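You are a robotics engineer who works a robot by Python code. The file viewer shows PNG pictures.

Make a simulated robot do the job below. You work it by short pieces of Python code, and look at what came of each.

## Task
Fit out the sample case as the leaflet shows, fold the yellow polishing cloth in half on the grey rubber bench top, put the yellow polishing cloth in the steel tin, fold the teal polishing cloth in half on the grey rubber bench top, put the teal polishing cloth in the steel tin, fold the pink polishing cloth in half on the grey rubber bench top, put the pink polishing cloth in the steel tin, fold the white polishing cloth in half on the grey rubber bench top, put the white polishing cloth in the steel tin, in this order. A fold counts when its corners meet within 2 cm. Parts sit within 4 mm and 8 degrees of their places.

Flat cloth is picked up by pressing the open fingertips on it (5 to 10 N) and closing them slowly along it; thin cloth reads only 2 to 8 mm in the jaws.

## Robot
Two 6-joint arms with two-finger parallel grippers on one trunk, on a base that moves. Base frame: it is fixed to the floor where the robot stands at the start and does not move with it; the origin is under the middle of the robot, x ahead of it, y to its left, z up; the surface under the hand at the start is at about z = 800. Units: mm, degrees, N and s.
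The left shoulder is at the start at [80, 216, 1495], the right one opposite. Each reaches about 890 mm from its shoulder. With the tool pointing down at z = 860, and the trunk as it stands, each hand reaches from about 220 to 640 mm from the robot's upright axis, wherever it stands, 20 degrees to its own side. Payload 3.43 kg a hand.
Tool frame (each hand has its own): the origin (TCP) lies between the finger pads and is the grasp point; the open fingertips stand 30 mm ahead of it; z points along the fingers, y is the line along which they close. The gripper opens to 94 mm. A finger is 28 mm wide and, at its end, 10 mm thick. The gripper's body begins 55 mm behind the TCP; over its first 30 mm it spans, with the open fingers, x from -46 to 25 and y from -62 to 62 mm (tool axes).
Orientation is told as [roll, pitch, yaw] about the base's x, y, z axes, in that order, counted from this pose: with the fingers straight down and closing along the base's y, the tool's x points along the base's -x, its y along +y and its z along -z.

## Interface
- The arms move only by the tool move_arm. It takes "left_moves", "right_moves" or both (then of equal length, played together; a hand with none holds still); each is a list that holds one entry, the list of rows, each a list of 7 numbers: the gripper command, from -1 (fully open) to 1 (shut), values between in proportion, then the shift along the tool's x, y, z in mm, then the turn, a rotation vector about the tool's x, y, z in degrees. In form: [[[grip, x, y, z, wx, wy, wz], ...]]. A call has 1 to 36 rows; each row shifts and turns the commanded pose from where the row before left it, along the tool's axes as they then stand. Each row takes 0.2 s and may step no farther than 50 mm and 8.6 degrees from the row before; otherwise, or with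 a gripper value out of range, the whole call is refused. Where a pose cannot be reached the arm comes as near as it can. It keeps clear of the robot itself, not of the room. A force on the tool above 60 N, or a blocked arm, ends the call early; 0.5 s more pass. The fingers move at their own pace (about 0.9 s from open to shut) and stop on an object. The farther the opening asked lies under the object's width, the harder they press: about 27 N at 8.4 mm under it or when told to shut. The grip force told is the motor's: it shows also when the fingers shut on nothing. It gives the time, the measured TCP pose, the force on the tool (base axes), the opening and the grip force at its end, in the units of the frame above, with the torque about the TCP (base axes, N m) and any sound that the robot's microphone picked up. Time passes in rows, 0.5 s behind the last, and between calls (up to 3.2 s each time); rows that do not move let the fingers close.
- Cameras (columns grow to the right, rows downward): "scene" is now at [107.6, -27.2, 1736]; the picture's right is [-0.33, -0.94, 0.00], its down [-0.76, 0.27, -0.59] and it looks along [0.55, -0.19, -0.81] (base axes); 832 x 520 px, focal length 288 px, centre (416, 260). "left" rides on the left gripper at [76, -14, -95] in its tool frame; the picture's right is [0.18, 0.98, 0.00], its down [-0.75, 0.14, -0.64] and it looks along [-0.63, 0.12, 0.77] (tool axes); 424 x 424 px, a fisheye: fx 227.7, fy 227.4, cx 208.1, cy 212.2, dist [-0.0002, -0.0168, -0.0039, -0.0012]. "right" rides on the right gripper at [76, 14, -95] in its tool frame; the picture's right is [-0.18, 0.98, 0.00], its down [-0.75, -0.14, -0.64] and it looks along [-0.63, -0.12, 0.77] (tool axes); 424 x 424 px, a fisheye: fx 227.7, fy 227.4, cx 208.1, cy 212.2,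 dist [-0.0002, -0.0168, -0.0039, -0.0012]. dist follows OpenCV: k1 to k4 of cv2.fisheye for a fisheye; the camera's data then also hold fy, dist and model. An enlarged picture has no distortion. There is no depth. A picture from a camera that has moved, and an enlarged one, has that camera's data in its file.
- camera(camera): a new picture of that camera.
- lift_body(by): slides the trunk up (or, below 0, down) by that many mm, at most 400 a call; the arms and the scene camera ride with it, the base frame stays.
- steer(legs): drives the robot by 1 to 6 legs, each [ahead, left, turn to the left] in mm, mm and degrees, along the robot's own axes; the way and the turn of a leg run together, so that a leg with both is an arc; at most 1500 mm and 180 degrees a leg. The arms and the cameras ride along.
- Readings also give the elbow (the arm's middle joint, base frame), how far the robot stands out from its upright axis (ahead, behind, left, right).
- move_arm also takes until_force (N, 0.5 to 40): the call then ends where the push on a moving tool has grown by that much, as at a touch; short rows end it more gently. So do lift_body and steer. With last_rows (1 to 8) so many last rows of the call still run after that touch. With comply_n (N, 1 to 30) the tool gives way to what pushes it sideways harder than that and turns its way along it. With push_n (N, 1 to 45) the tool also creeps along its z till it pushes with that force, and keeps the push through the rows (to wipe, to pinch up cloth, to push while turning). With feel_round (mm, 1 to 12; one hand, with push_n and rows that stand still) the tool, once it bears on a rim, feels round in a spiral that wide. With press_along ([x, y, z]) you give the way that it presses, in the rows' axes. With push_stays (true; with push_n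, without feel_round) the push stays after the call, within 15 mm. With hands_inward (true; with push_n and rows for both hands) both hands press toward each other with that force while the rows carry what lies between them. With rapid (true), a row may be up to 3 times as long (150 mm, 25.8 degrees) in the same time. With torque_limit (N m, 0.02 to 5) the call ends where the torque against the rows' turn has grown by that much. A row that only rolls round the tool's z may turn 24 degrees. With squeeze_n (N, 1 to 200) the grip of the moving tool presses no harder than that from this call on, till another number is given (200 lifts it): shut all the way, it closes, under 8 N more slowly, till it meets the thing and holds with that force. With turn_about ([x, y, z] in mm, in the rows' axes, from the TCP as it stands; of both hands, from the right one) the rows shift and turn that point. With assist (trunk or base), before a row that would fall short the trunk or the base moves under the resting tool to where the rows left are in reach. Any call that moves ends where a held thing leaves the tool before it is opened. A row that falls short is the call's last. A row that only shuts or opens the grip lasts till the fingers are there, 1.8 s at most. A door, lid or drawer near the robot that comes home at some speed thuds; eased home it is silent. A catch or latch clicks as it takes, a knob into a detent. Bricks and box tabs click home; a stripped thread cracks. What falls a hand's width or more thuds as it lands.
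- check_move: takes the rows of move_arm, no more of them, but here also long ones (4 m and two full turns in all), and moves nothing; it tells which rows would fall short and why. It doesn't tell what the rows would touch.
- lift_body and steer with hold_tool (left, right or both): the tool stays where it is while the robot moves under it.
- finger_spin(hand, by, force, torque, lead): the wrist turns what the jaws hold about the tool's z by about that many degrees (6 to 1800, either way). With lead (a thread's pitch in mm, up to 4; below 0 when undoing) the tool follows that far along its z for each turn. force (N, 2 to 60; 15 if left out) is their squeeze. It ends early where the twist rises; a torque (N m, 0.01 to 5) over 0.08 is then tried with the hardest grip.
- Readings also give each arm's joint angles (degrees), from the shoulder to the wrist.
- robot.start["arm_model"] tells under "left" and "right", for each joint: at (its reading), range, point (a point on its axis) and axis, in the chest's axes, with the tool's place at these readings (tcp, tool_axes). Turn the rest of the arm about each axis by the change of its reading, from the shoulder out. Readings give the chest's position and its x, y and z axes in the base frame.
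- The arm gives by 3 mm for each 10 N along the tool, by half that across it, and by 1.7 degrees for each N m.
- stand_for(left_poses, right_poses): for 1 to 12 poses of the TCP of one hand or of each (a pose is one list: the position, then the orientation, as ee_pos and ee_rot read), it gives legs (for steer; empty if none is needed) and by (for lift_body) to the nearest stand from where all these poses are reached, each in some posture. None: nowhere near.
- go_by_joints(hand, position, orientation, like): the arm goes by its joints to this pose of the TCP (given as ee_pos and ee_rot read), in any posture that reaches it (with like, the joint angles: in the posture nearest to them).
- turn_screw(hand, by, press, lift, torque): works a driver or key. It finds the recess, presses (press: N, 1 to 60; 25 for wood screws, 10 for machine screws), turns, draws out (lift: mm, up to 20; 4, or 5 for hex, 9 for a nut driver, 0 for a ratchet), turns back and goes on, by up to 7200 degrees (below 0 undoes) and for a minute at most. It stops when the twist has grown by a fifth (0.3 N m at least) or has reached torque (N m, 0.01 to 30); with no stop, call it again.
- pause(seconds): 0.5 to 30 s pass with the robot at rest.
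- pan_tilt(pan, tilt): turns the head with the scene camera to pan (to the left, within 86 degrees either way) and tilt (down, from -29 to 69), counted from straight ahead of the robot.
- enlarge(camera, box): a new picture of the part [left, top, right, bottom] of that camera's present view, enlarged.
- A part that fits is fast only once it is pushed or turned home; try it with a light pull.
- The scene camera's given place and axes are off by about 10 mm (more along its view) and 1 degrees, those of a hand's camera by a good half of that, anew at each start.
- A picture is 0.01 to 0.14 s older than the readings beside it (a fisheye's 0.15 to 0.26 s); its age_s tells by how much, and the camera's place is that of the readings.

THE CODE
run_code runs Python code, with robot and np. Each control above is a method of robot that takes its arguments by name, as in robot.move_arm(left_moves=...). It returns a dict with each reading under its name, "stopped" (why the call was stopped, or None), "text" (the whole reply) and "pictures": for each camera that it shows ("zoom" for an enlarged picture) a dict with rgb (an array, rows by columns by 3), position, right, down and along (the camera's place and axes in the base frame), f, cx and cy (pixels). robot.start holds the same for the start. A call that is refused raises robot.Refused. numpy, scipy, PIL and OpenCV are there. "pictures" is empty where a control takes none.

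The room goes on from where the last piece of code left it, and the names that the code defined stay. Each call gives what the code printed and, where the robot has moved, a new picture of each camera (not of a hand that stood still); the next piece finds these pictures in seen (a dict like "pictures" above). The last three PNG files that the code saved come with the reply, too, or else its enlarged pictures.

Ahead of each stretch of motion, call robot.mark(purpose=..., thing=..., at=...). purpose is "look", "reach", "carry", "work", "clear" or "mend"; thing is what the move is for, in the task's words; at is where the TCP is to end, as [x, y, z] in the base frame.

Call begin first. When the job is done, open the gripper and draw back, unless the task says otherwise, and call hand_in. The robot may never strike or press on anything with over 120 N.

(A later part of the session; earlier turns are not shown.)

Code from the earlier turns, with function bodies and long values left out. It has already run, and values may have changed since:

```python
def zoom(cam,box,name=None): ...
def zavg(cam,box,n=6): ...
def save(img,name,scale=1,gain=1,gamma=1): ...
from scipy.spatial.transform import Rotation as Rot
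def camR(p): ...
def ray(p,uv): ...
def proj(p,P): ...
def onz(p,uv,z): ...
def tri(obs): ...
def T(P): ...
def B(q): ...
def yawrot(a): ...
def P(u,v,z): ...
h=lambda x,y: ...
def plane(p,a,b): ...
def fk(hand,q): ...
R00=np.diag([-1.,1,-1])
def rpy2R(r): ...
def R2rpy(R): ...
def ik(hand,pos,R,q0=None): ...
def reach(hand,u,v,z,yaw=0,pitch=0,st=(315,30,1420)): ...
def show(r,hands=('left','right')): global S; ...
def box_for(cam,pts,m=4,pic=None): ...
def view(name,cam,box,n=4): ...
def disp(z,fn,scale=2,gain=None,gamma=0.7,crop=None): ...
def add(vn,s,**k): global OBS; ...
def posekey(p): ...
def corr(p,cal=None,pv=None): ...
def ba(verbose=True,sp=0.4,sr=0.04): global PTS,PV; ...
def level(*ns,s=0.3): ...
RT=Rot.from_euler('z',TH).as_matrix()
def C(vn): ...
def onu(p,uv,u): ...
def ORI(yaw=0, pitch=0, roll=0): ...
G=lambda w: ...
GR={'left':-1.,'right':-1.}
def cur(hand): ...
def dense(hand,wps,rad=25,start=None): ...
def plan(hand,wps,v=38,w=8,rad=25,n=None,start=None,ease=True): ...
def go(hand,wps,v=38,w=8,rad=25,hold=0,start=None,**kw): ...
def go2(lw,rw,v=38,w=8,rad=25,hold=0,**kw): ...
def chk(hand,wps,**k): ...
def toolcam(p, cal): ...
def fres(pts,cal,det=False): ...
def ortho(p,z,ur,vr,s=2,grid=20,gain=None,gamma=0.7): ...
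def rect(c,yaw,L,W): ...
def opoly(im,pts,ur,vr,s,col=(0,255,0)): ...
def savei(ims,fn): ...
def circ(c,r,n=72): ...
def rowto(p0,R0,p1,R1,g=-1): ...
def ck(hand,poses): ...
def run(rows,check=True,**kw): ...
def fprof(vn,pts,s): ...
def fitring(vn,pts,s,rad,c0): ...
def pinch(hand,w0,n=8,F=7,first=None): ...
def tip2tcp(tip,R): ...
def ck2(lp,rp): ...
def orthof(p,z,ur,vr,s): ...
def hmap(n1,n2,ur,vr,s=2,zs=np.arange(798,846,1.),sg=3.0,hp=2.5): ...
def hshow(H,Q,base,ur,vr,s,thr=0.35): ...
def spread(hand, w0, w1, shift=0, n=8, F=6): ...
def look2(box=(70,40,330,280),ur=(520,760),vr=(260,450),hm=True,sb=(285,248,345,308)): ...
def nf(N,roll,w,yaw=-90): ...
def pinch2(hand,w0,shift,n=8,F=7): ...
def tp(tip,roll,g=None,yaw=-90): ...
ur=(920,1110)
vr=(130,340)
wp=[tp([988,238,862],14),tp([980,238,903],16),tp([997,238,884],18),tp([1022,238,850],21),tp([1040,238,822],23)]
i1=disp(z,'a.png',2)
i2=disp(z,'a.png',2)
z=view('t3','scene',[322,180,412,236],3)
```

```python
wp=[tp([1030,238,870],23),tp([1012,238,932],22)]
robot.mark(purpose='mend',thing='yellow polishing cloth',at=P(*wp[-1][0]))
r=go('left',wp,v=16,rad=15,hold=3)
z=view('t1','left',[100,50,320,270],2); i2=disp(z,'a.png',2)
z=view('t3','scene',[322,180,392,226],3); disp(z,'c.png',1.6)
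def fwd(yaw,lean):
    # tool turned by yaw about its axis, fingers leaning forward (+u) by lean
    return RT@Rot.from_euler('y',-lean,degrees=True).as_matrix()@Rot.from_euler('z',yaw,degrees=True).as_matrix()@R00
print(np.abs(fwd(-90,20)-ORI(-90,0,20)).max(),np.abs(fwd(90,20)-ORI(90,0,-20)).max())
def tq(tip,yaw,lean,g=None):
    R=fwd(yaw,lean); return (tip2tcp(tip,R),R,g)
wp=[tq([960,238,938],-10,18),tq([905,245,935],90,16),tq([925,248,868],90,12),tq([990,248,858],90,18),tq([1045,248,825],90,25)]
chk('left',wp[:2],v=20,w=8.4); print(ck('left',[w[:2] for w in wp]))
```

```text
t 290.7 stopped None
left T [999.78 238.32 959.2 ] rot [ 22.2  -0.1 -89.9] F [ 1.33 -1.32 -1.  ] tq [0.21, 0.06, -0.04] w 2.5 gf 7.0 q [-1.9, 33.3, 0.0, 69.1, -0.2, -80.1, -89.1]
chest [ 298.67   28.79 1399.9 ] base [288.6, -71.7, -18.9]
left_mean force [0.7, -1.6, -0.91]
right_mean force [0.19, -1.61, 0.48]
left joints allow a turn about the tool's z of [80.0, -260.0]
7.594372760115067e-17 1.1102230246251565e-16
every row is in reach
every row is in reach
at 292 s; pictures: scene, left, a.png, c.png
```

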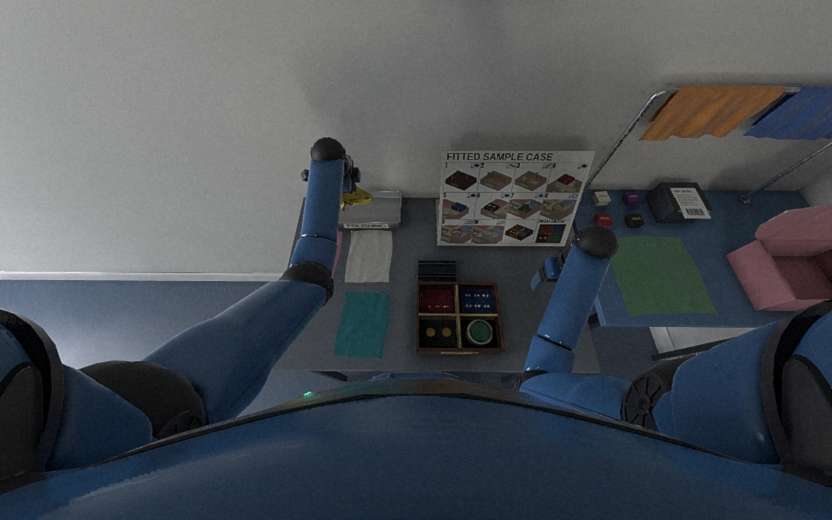

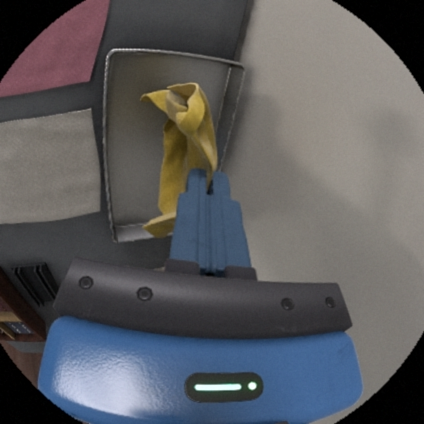

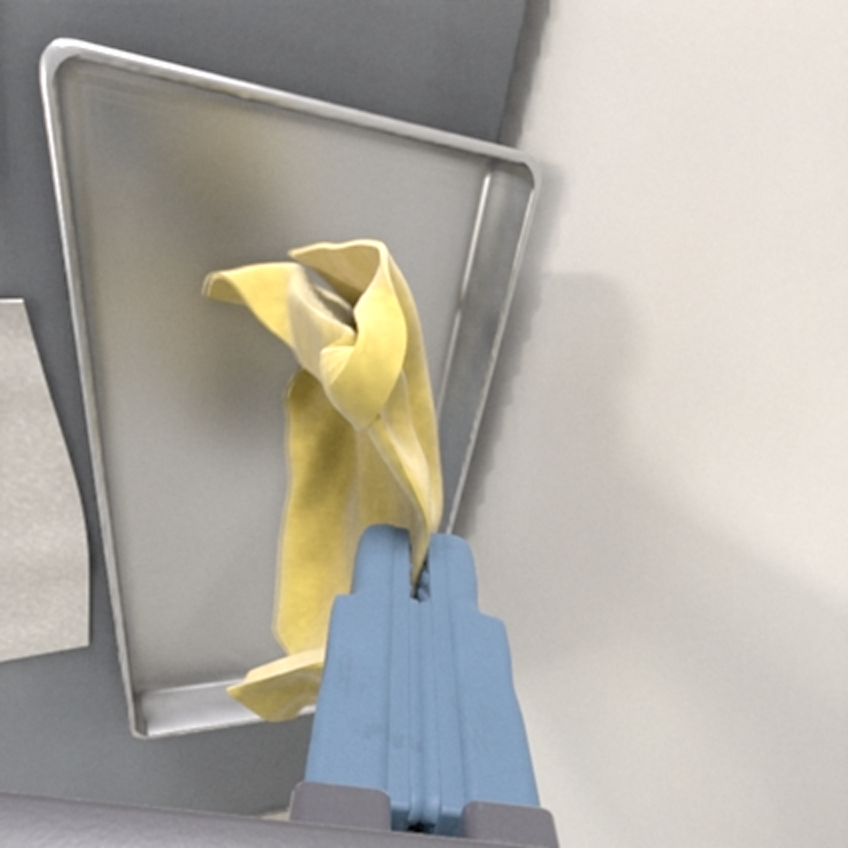

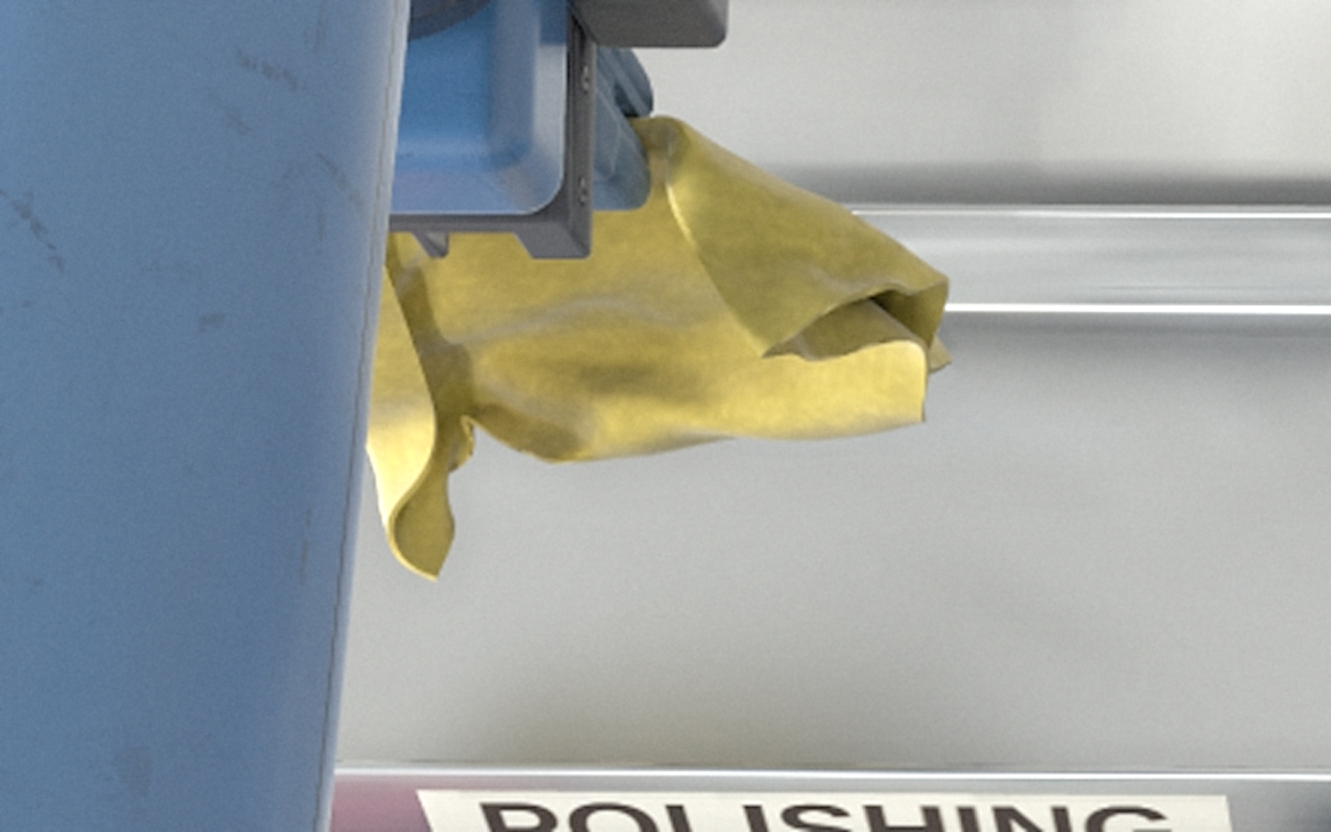

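```python
wp=[tq([960,240,940],-10,18),tq([895,250,932],75,10),tq([893,252,900],90,6)]
robot.mark(purpose='mend',thing='yellow polishing cloth',at=P(*wp[-1][0]))
r=go('left',wp,v=18,w=8.4,rad=20,hold=2)
z=view('t1','left',[100,50,320,270],1); i1=disp(z,'a.png',2)
wp=[tq([945,252,897],90,11),tq([988,252,878],90,17),tq([1008,252,850],90,20)]
r=go('left',wp,v=13,rad=20,hold=1)
z=view('t1','left',[130,50,370,290],2); i2=disp(z,'a.png',2)
savei([i1,i2],'a.png')
z=view('t3','scene',[322,185,402,241],3); disp(z,'c.png',1.6)
```

```text
t 296.6 stopped None
left T [889.71 251.89 930.2 ] rot [-6.  -0.4 89.9] F [ 1.85  0.46 -0.7 ] tq [-0.06, 0.13, -0.01] w 2.4 gf 7.5 q [-0.6, 23.5, 0.0, 82.4, -0.3, -99.9, 89.3]
chest [ 298.38   28.68 1399.9 ] base [288.6, -71.7, -18.9]
left_mean force [2.08, -0.43, -0.85]
right_mean force [0.1, -1.37, 0.25]
left joints allow a turn about the tool's z of [260.0, -80.0]
t 299.3 stopped None
left T [997.99 251.71 878.1 ] rot [-20.1   0.1  89.8] F [ 1.29 -0.91  0.6 ] tq [0.15, 0.23, 0.18] w 2.4 gf 6.9 q [-0.5, 34.9, 0.0, 52.1, 0.4, -66.9, 89.1]
chest [ 298.76   28.82 1399.9 ] base [288.6, -71.7, -18.9]
left joints allow a turn about the tool's z of [260.0, -80.0]
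at 299 s; pictures: scene, left, a.png, c.png
```

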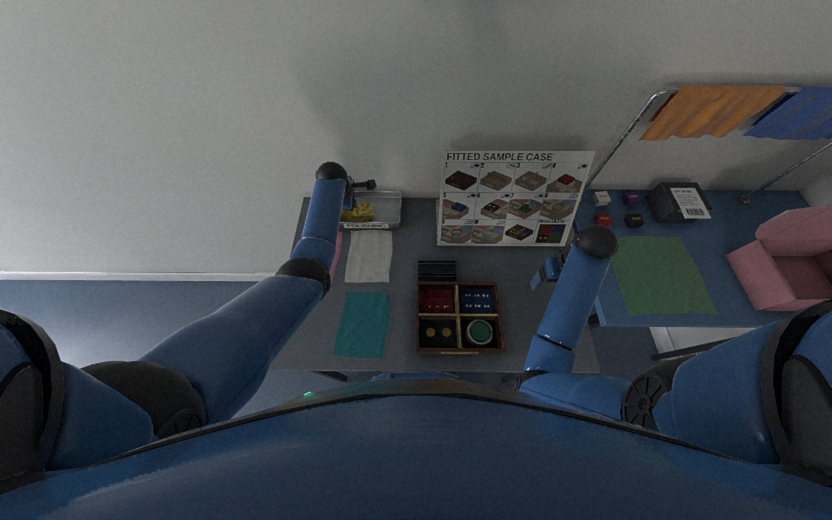

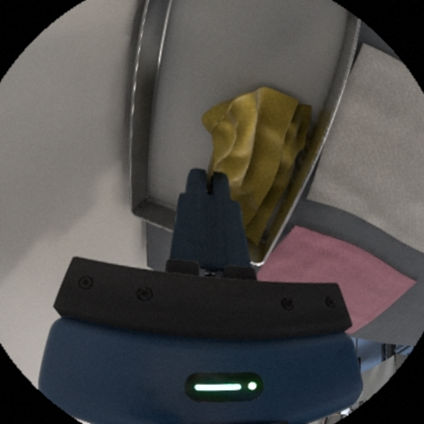

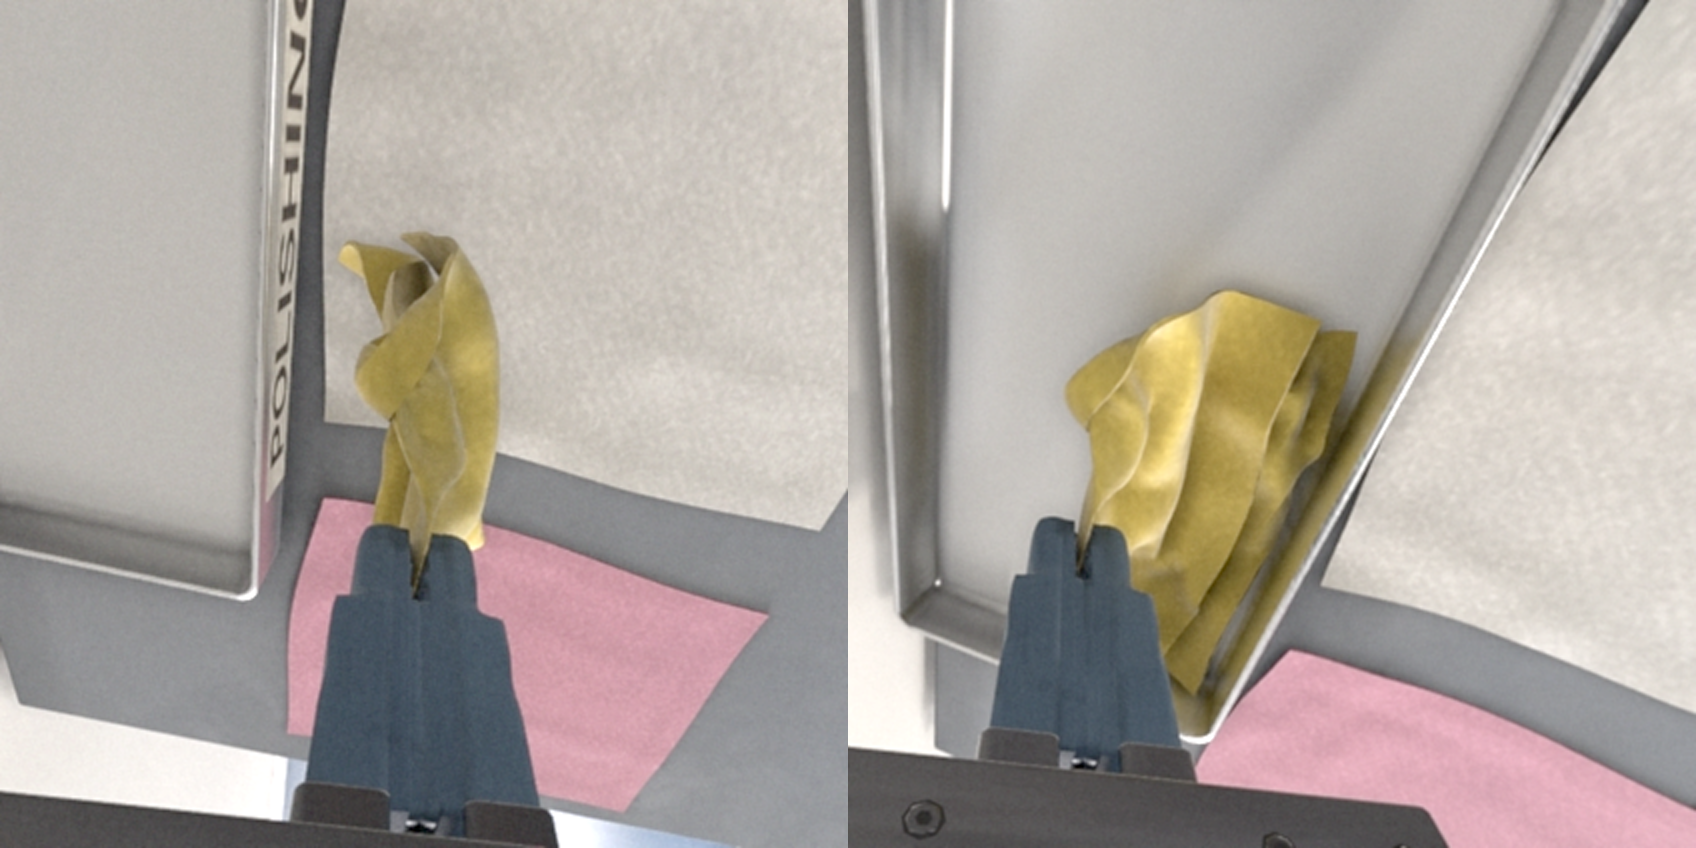

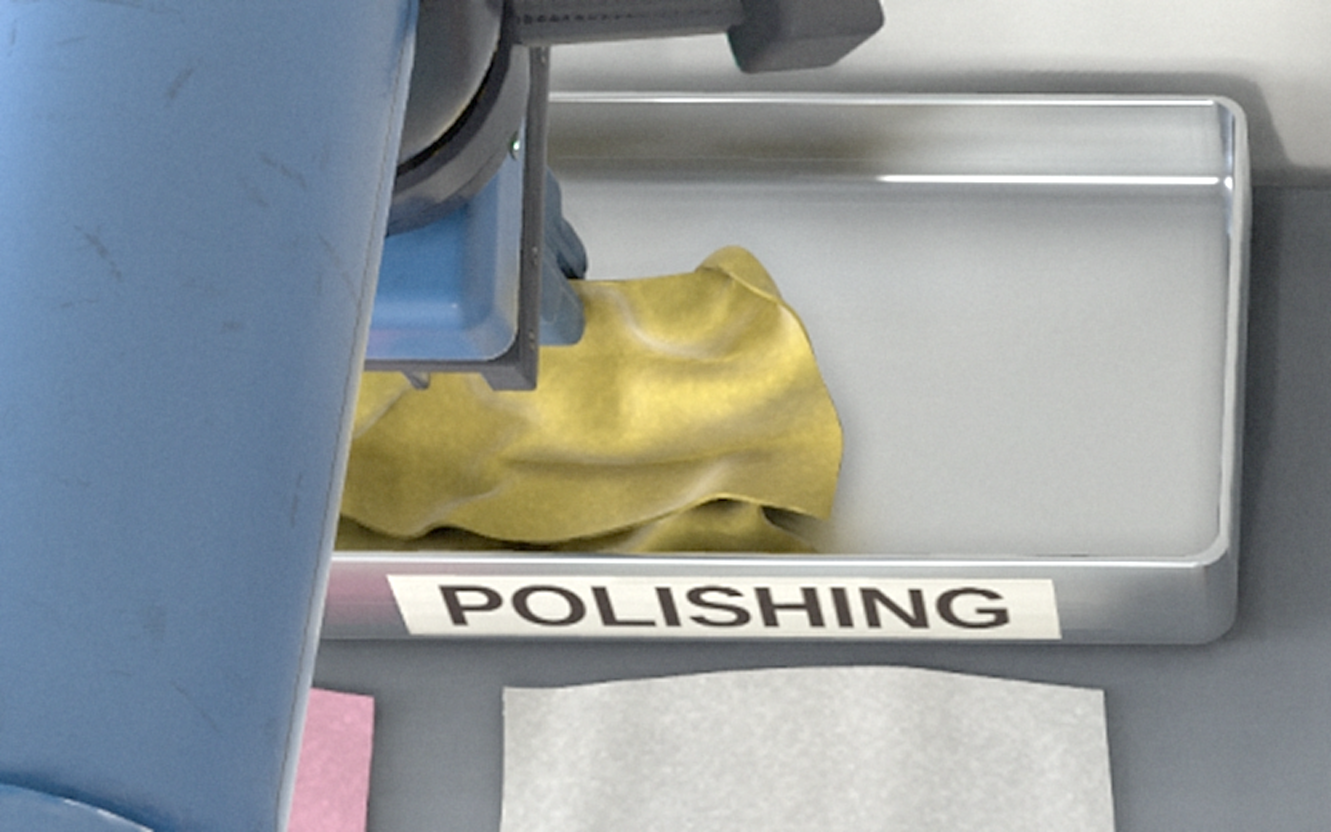

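```python
wp=[tq([1020,250,832],90,21),tq([1026,249,817],90,22)]
robot.mark(purpose='carry',thing='yellow polishing cloth',at=P(*wp[-1][0]))
r=go('left',wp,v=10,rad=10,hold=1)
z=view('t1','left',[150,50,390,290],3); i2=disp(z,'a.png',2)
z=view('t3','scene',[322,185,402,241],3); disp(z,'c.png',1.6)
ur=(930,1090);vr=(140,330)
savei([ortho(C('t3'),807,ur,vr,4),ortho(C('t1'),807,ur,vr,4)],'b.png')
```

```text
t 300.8 stopped None
left T [1014.84  249.01  844.8 ] rot [-21.7   0.   90.2] F [0.19 0.07 0.5 ] tq [-0.01, -0.07, 0.08] w 2.4 gf 6.7 q [-0.8, 41.3, 0.0, 34.0, 0.1, -53.5, 89.9]
chest [ 298.79   28.73 1399.9 ] base [288.6, -71.7, -18.9]
left joints allow a turn about the tool's z of [260.0, -80.0]
at 301 s; pictures: scene, left, a.png, c.png, b.png
```

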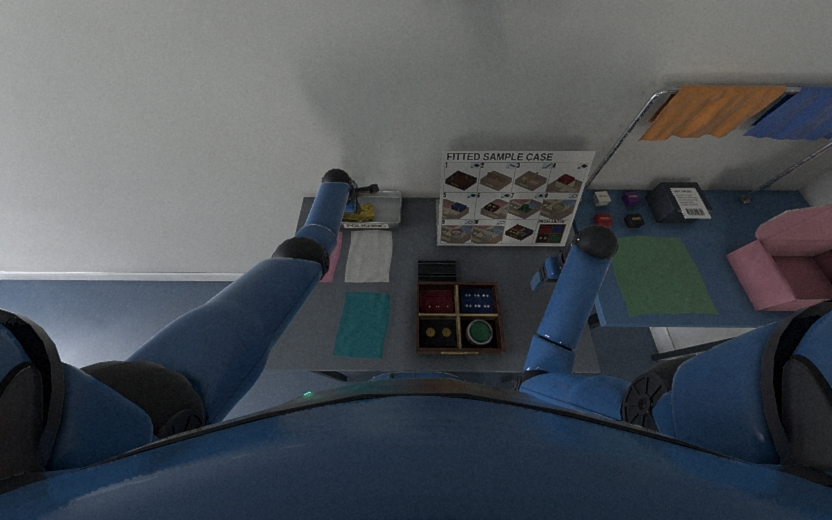

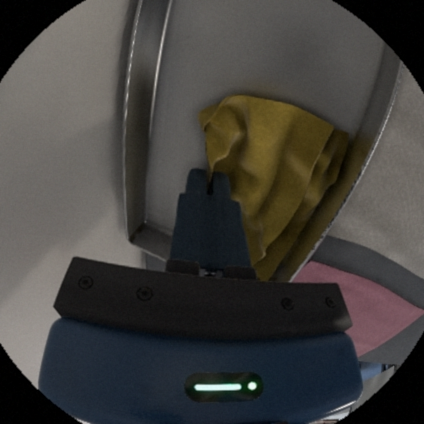

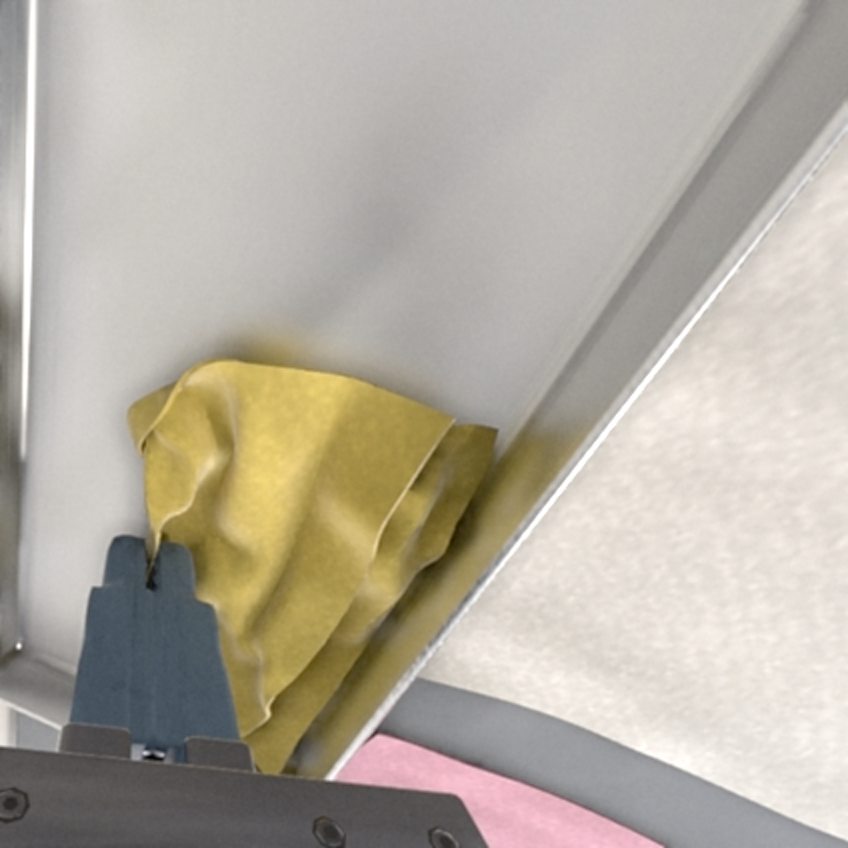

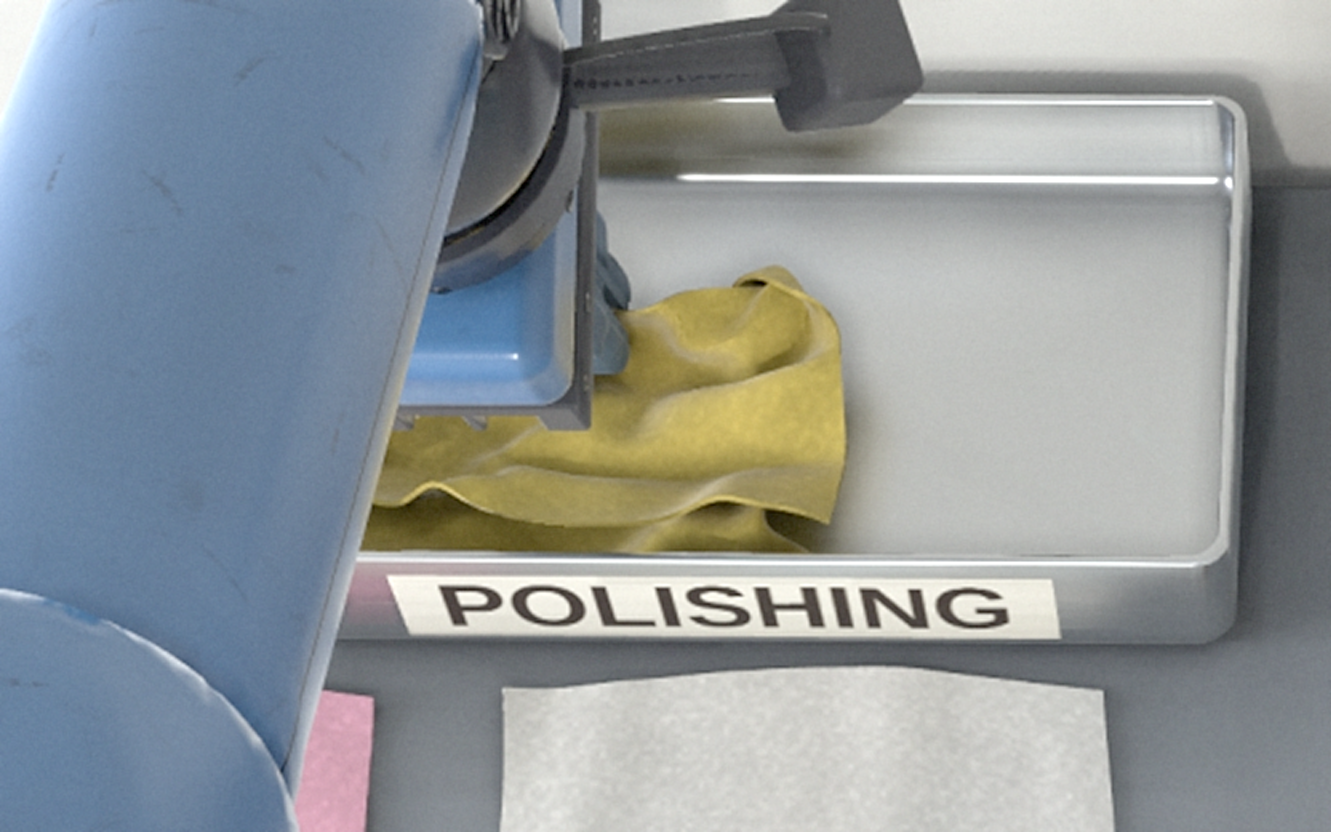

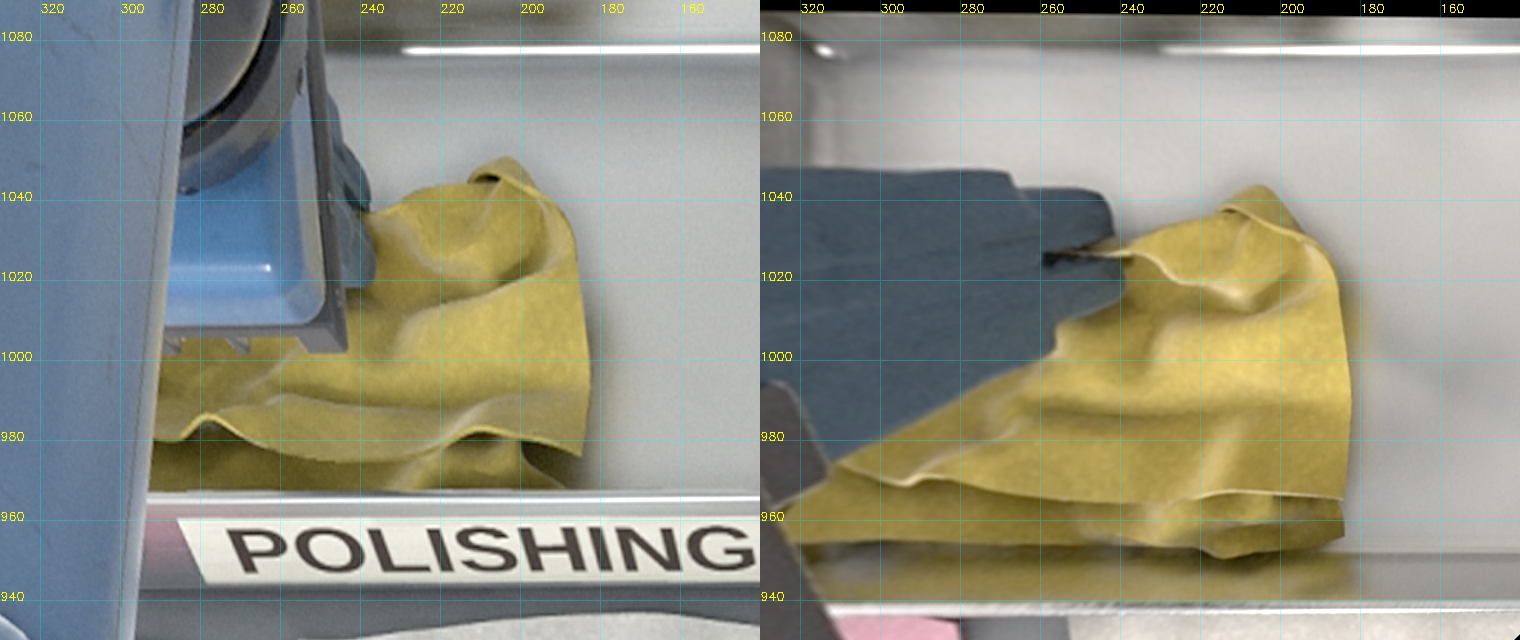

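```python
robot.mark(purpose='clear',thing='yellow polishing cloth',at=P(985,255,895))
rows=plan('left',[tq([1026,249,818],90,21,G(24))],v=10)+[[G(24),0,0,0,0,0,0]]*2
r=run({'left':rows})
r=go('left',[tq([1022,250,846],90,20,G(26)),tq([998,268,872],90,16,G(40))],v=18,rad=15,hold=1)
z=view('t1','left',[130,40,340,250],3); i2=disp(z,'a.png',2)
z=view('t3','scene',[322,185,402,241],3); disp(z,'c.png',1.6)
savei([ortho(C('t3'),807,ur,vr,4),ortho(C('t1'),807,ur,vr,4)],'b.png')
```

```text
t 301.8 stopped None
left T [1014.87  248.92  845.8 ] rot [-21.2   0.   90.2] F [0.38 0.14 1.1 ] tq [0.05, -0.01, 0.06] w 24.4 gf 0.0 q [-0.8, 41.7, 0.0, 33.4, 0.1, -54.0, 89.9]
chest [ 298.67   28.79 1399.9 ] base [288.6, -71.7, -18.9]
left_mean force [0.39, -0.03, 1.19]
right_mean force [0.05, -1.41, 0.25]
left joints allow a turn about the tool's z of [260.0, -80.0]
t 303.3 stopped None
left T [989.6  268.35 900.6 ] rot [-16.2   0.2  89.8] F [ 0.36 -0.4   0.2 ] tq [0.24, -0.01, 0.01] w 39.7 gf 0.1 q [1.3, 35.4, 0.0, 56.1, 1.0, -75.4, 87.3]
chest [ 298.61   28.66 1399.9 ] base [288.6, -71.7, -18.9]
left joints allow a turn about the tool's z of [260.0, -80.0]
at 303 s; pictures: scene, left, a.png, c.png, b.png
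```

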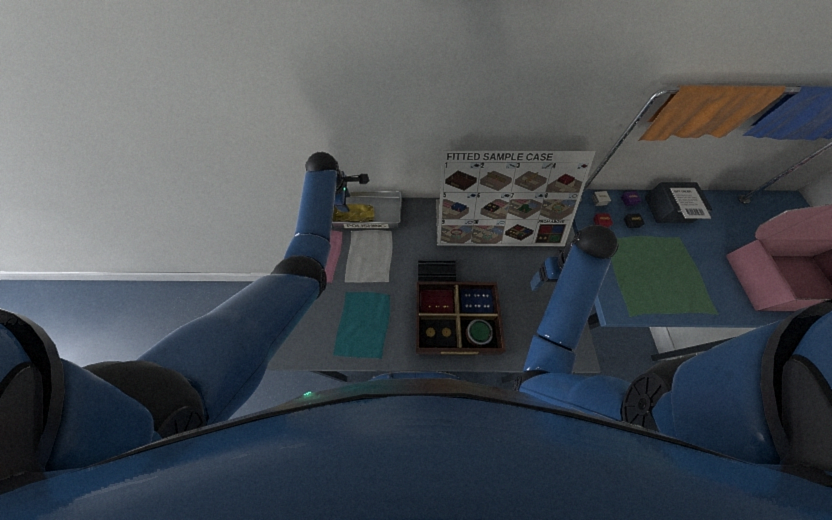

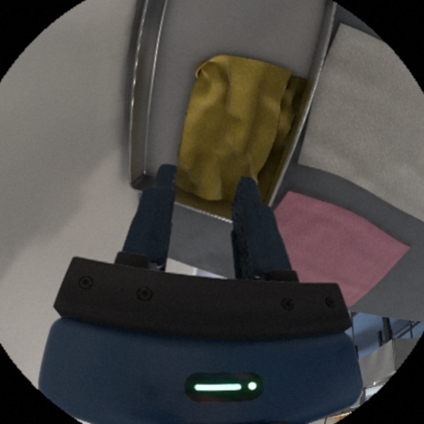

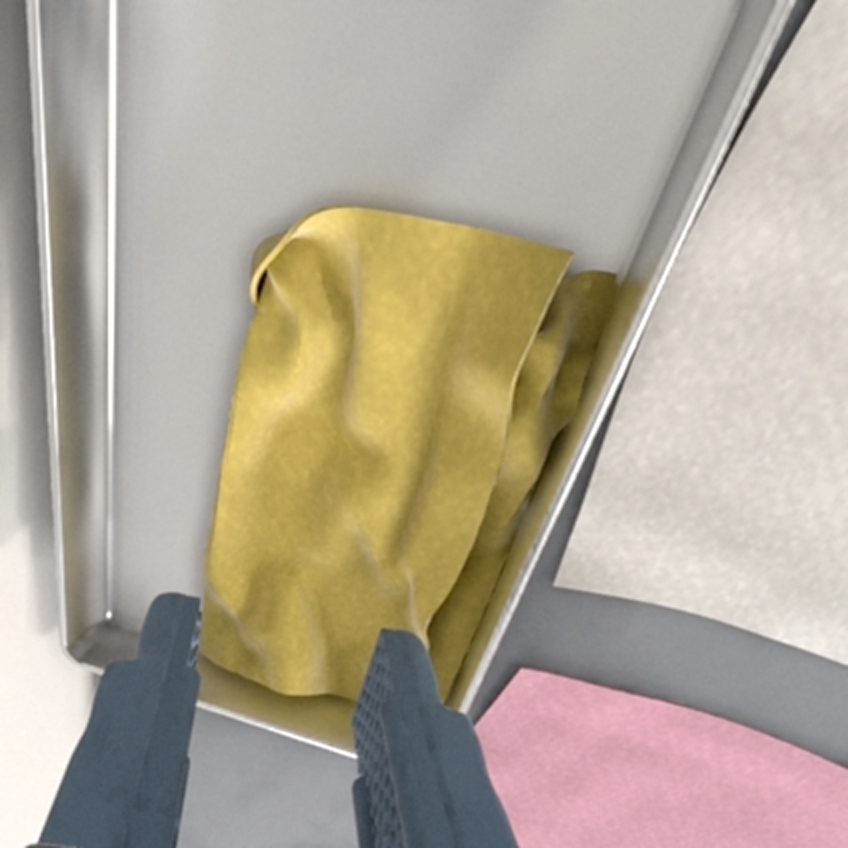

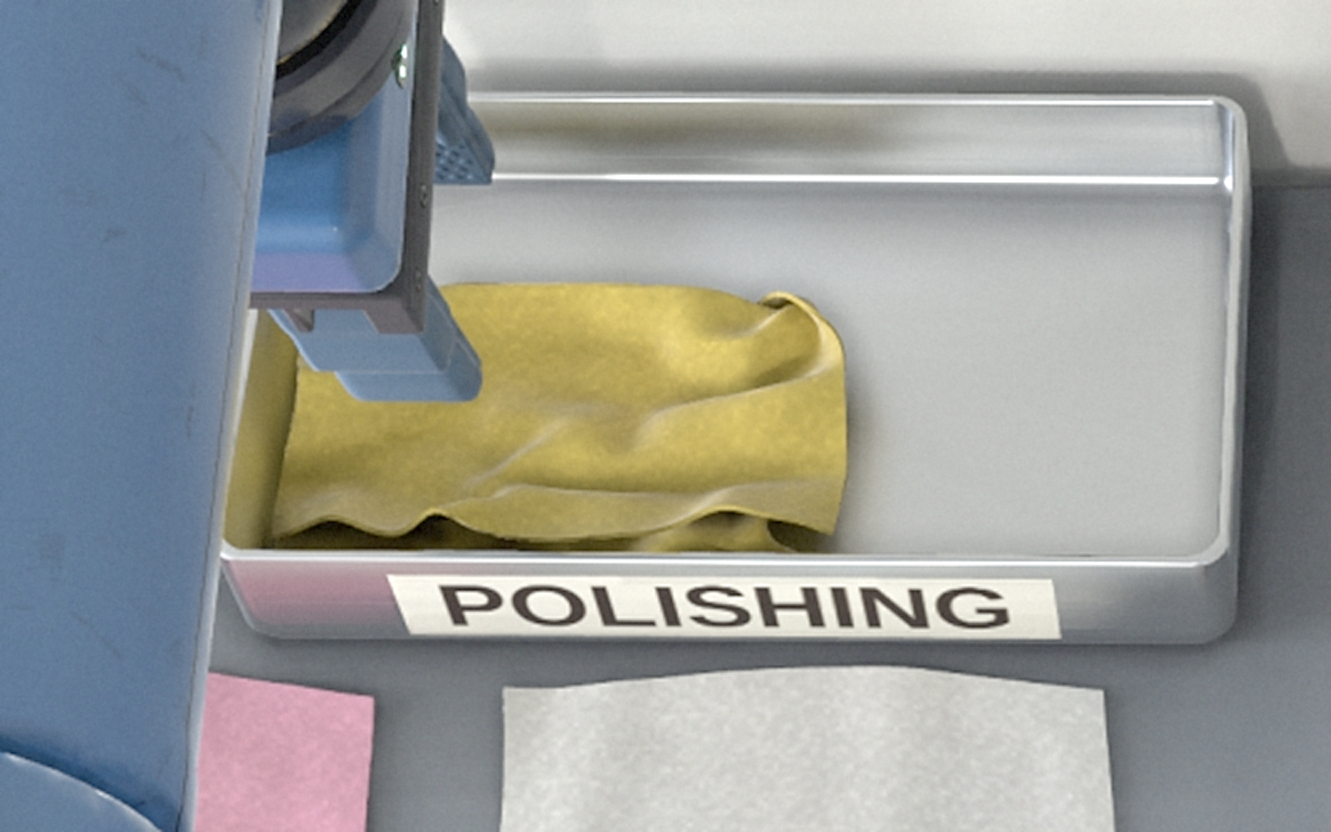

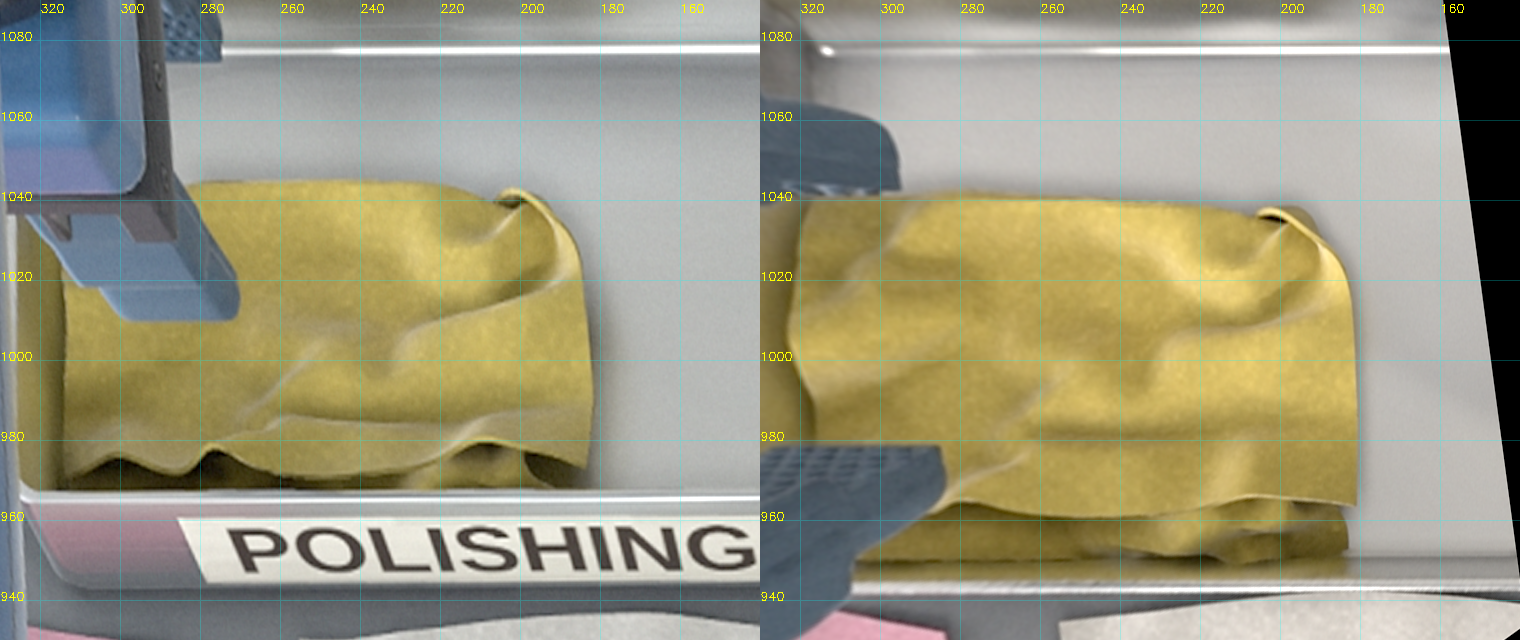

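```python
wp=[tq([994,250,866],20,14,G(80)),tq([992,248,846],0,12,G(82)),tq([992,248,816],0,12,G(82))]
robot.mark(purpose='work',thing='yellow polishing cloth',at=P(*tq([980,248,809],0,12)[0]))
print(ck('left',[w[:2] for w in wp]+[tq([992,248,803],0,12)[:2]]))
r=go('left',wp,v=16,w=8.4,rad=10)
def pressdrag(hand,d,n=4,F=5,pre=3):
    p,R=cur(hand); g=GR[hand]; dn=R.T@np.array([0,0,-1.]); s=R.T@(B(np.array(d,float))-B([0,0,0]))/n
    rows=[[g,0,0,0,0,0,0]]*pre+[[g]+[float(x) for x in s]+[0,0,0]]*n
    return run({hand:rows},push_n=F,press_along=[float(x) for x in dn])
r=pressdrag('left',[-12,0,0])
z=view('t1','left',[70,60,350,300],2); i1=disp(z,'a.png',2)
r=go('left',[tq([982,248,845],0,12),tq([1005,248,880],0,16)],v=20,rad=15,hold=1)
z=view('t1','left',[80,50,340,290],3); i2=disp(z,'a.png',2); savei([i1,i2],'a.png')
z=view('t3','scene',[322,185,402,241],3); disp(z,'c.png',1.6)
savei([ortho(C('t3'),807,ur,vr,4),ortho(C('t1'),807,ur,vr,4)],'b.png')
```

```text
every row is in reach
t 307.0 stopped None
left T [986.39 248.23 845.9 ] rot [  0.1 -11.6  -0.1] F [ 0.93 -0.51 -1.1 ] tq [0.07, -0.08, 0.1] w 81.7 gf 0.0 q [-0.9, 42.0, 0.0, 34.7, -0.1, -65.2, -0.2]
chest [ 298.76   28.82 1399.9 ] base [288.6, -71.7, -18.9]
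left joints allow a turn about the tool's z of [170.0, -170.0]
t 308.8 stopped None
left T [975.19 247.99 840.6 ] rot [ -0.2 -11.8   0.1] F [ 2.28 -1.3   4.1 ] tq [0.02, 0.09, 0.13] w 81.7 gf 0.3 q [-0.8, 38.7, 0.0, 39.9, 0.3, -66.8, -0.4]
chest [ 297.91   28.51 1399.9 ] base [288.6, -71.7, -18.9]
left joints allow a turn about the tool's z of [170.0, -170.0]
t 310.2 stopped None
left T [995.44 247.91 905.4 ] rot [  0.3 -16.    0. ] F [ 0.85 -1.18 -0.9 ] tq [0.13, -0.01, 0.03] w 81.7 gf 0.1 q [-1.0, 36.7, 0.0, 54.7, -0.3, -75.5, 0.0]
chest [ 298.61   28.66 1399.9 ] base [288.6, -71.7, -18.9]
left joints allow a turn about the tool's z of [170.0, -170.0]
at 310 s; pictures: scene, left, a.png, c.png, b.png
```

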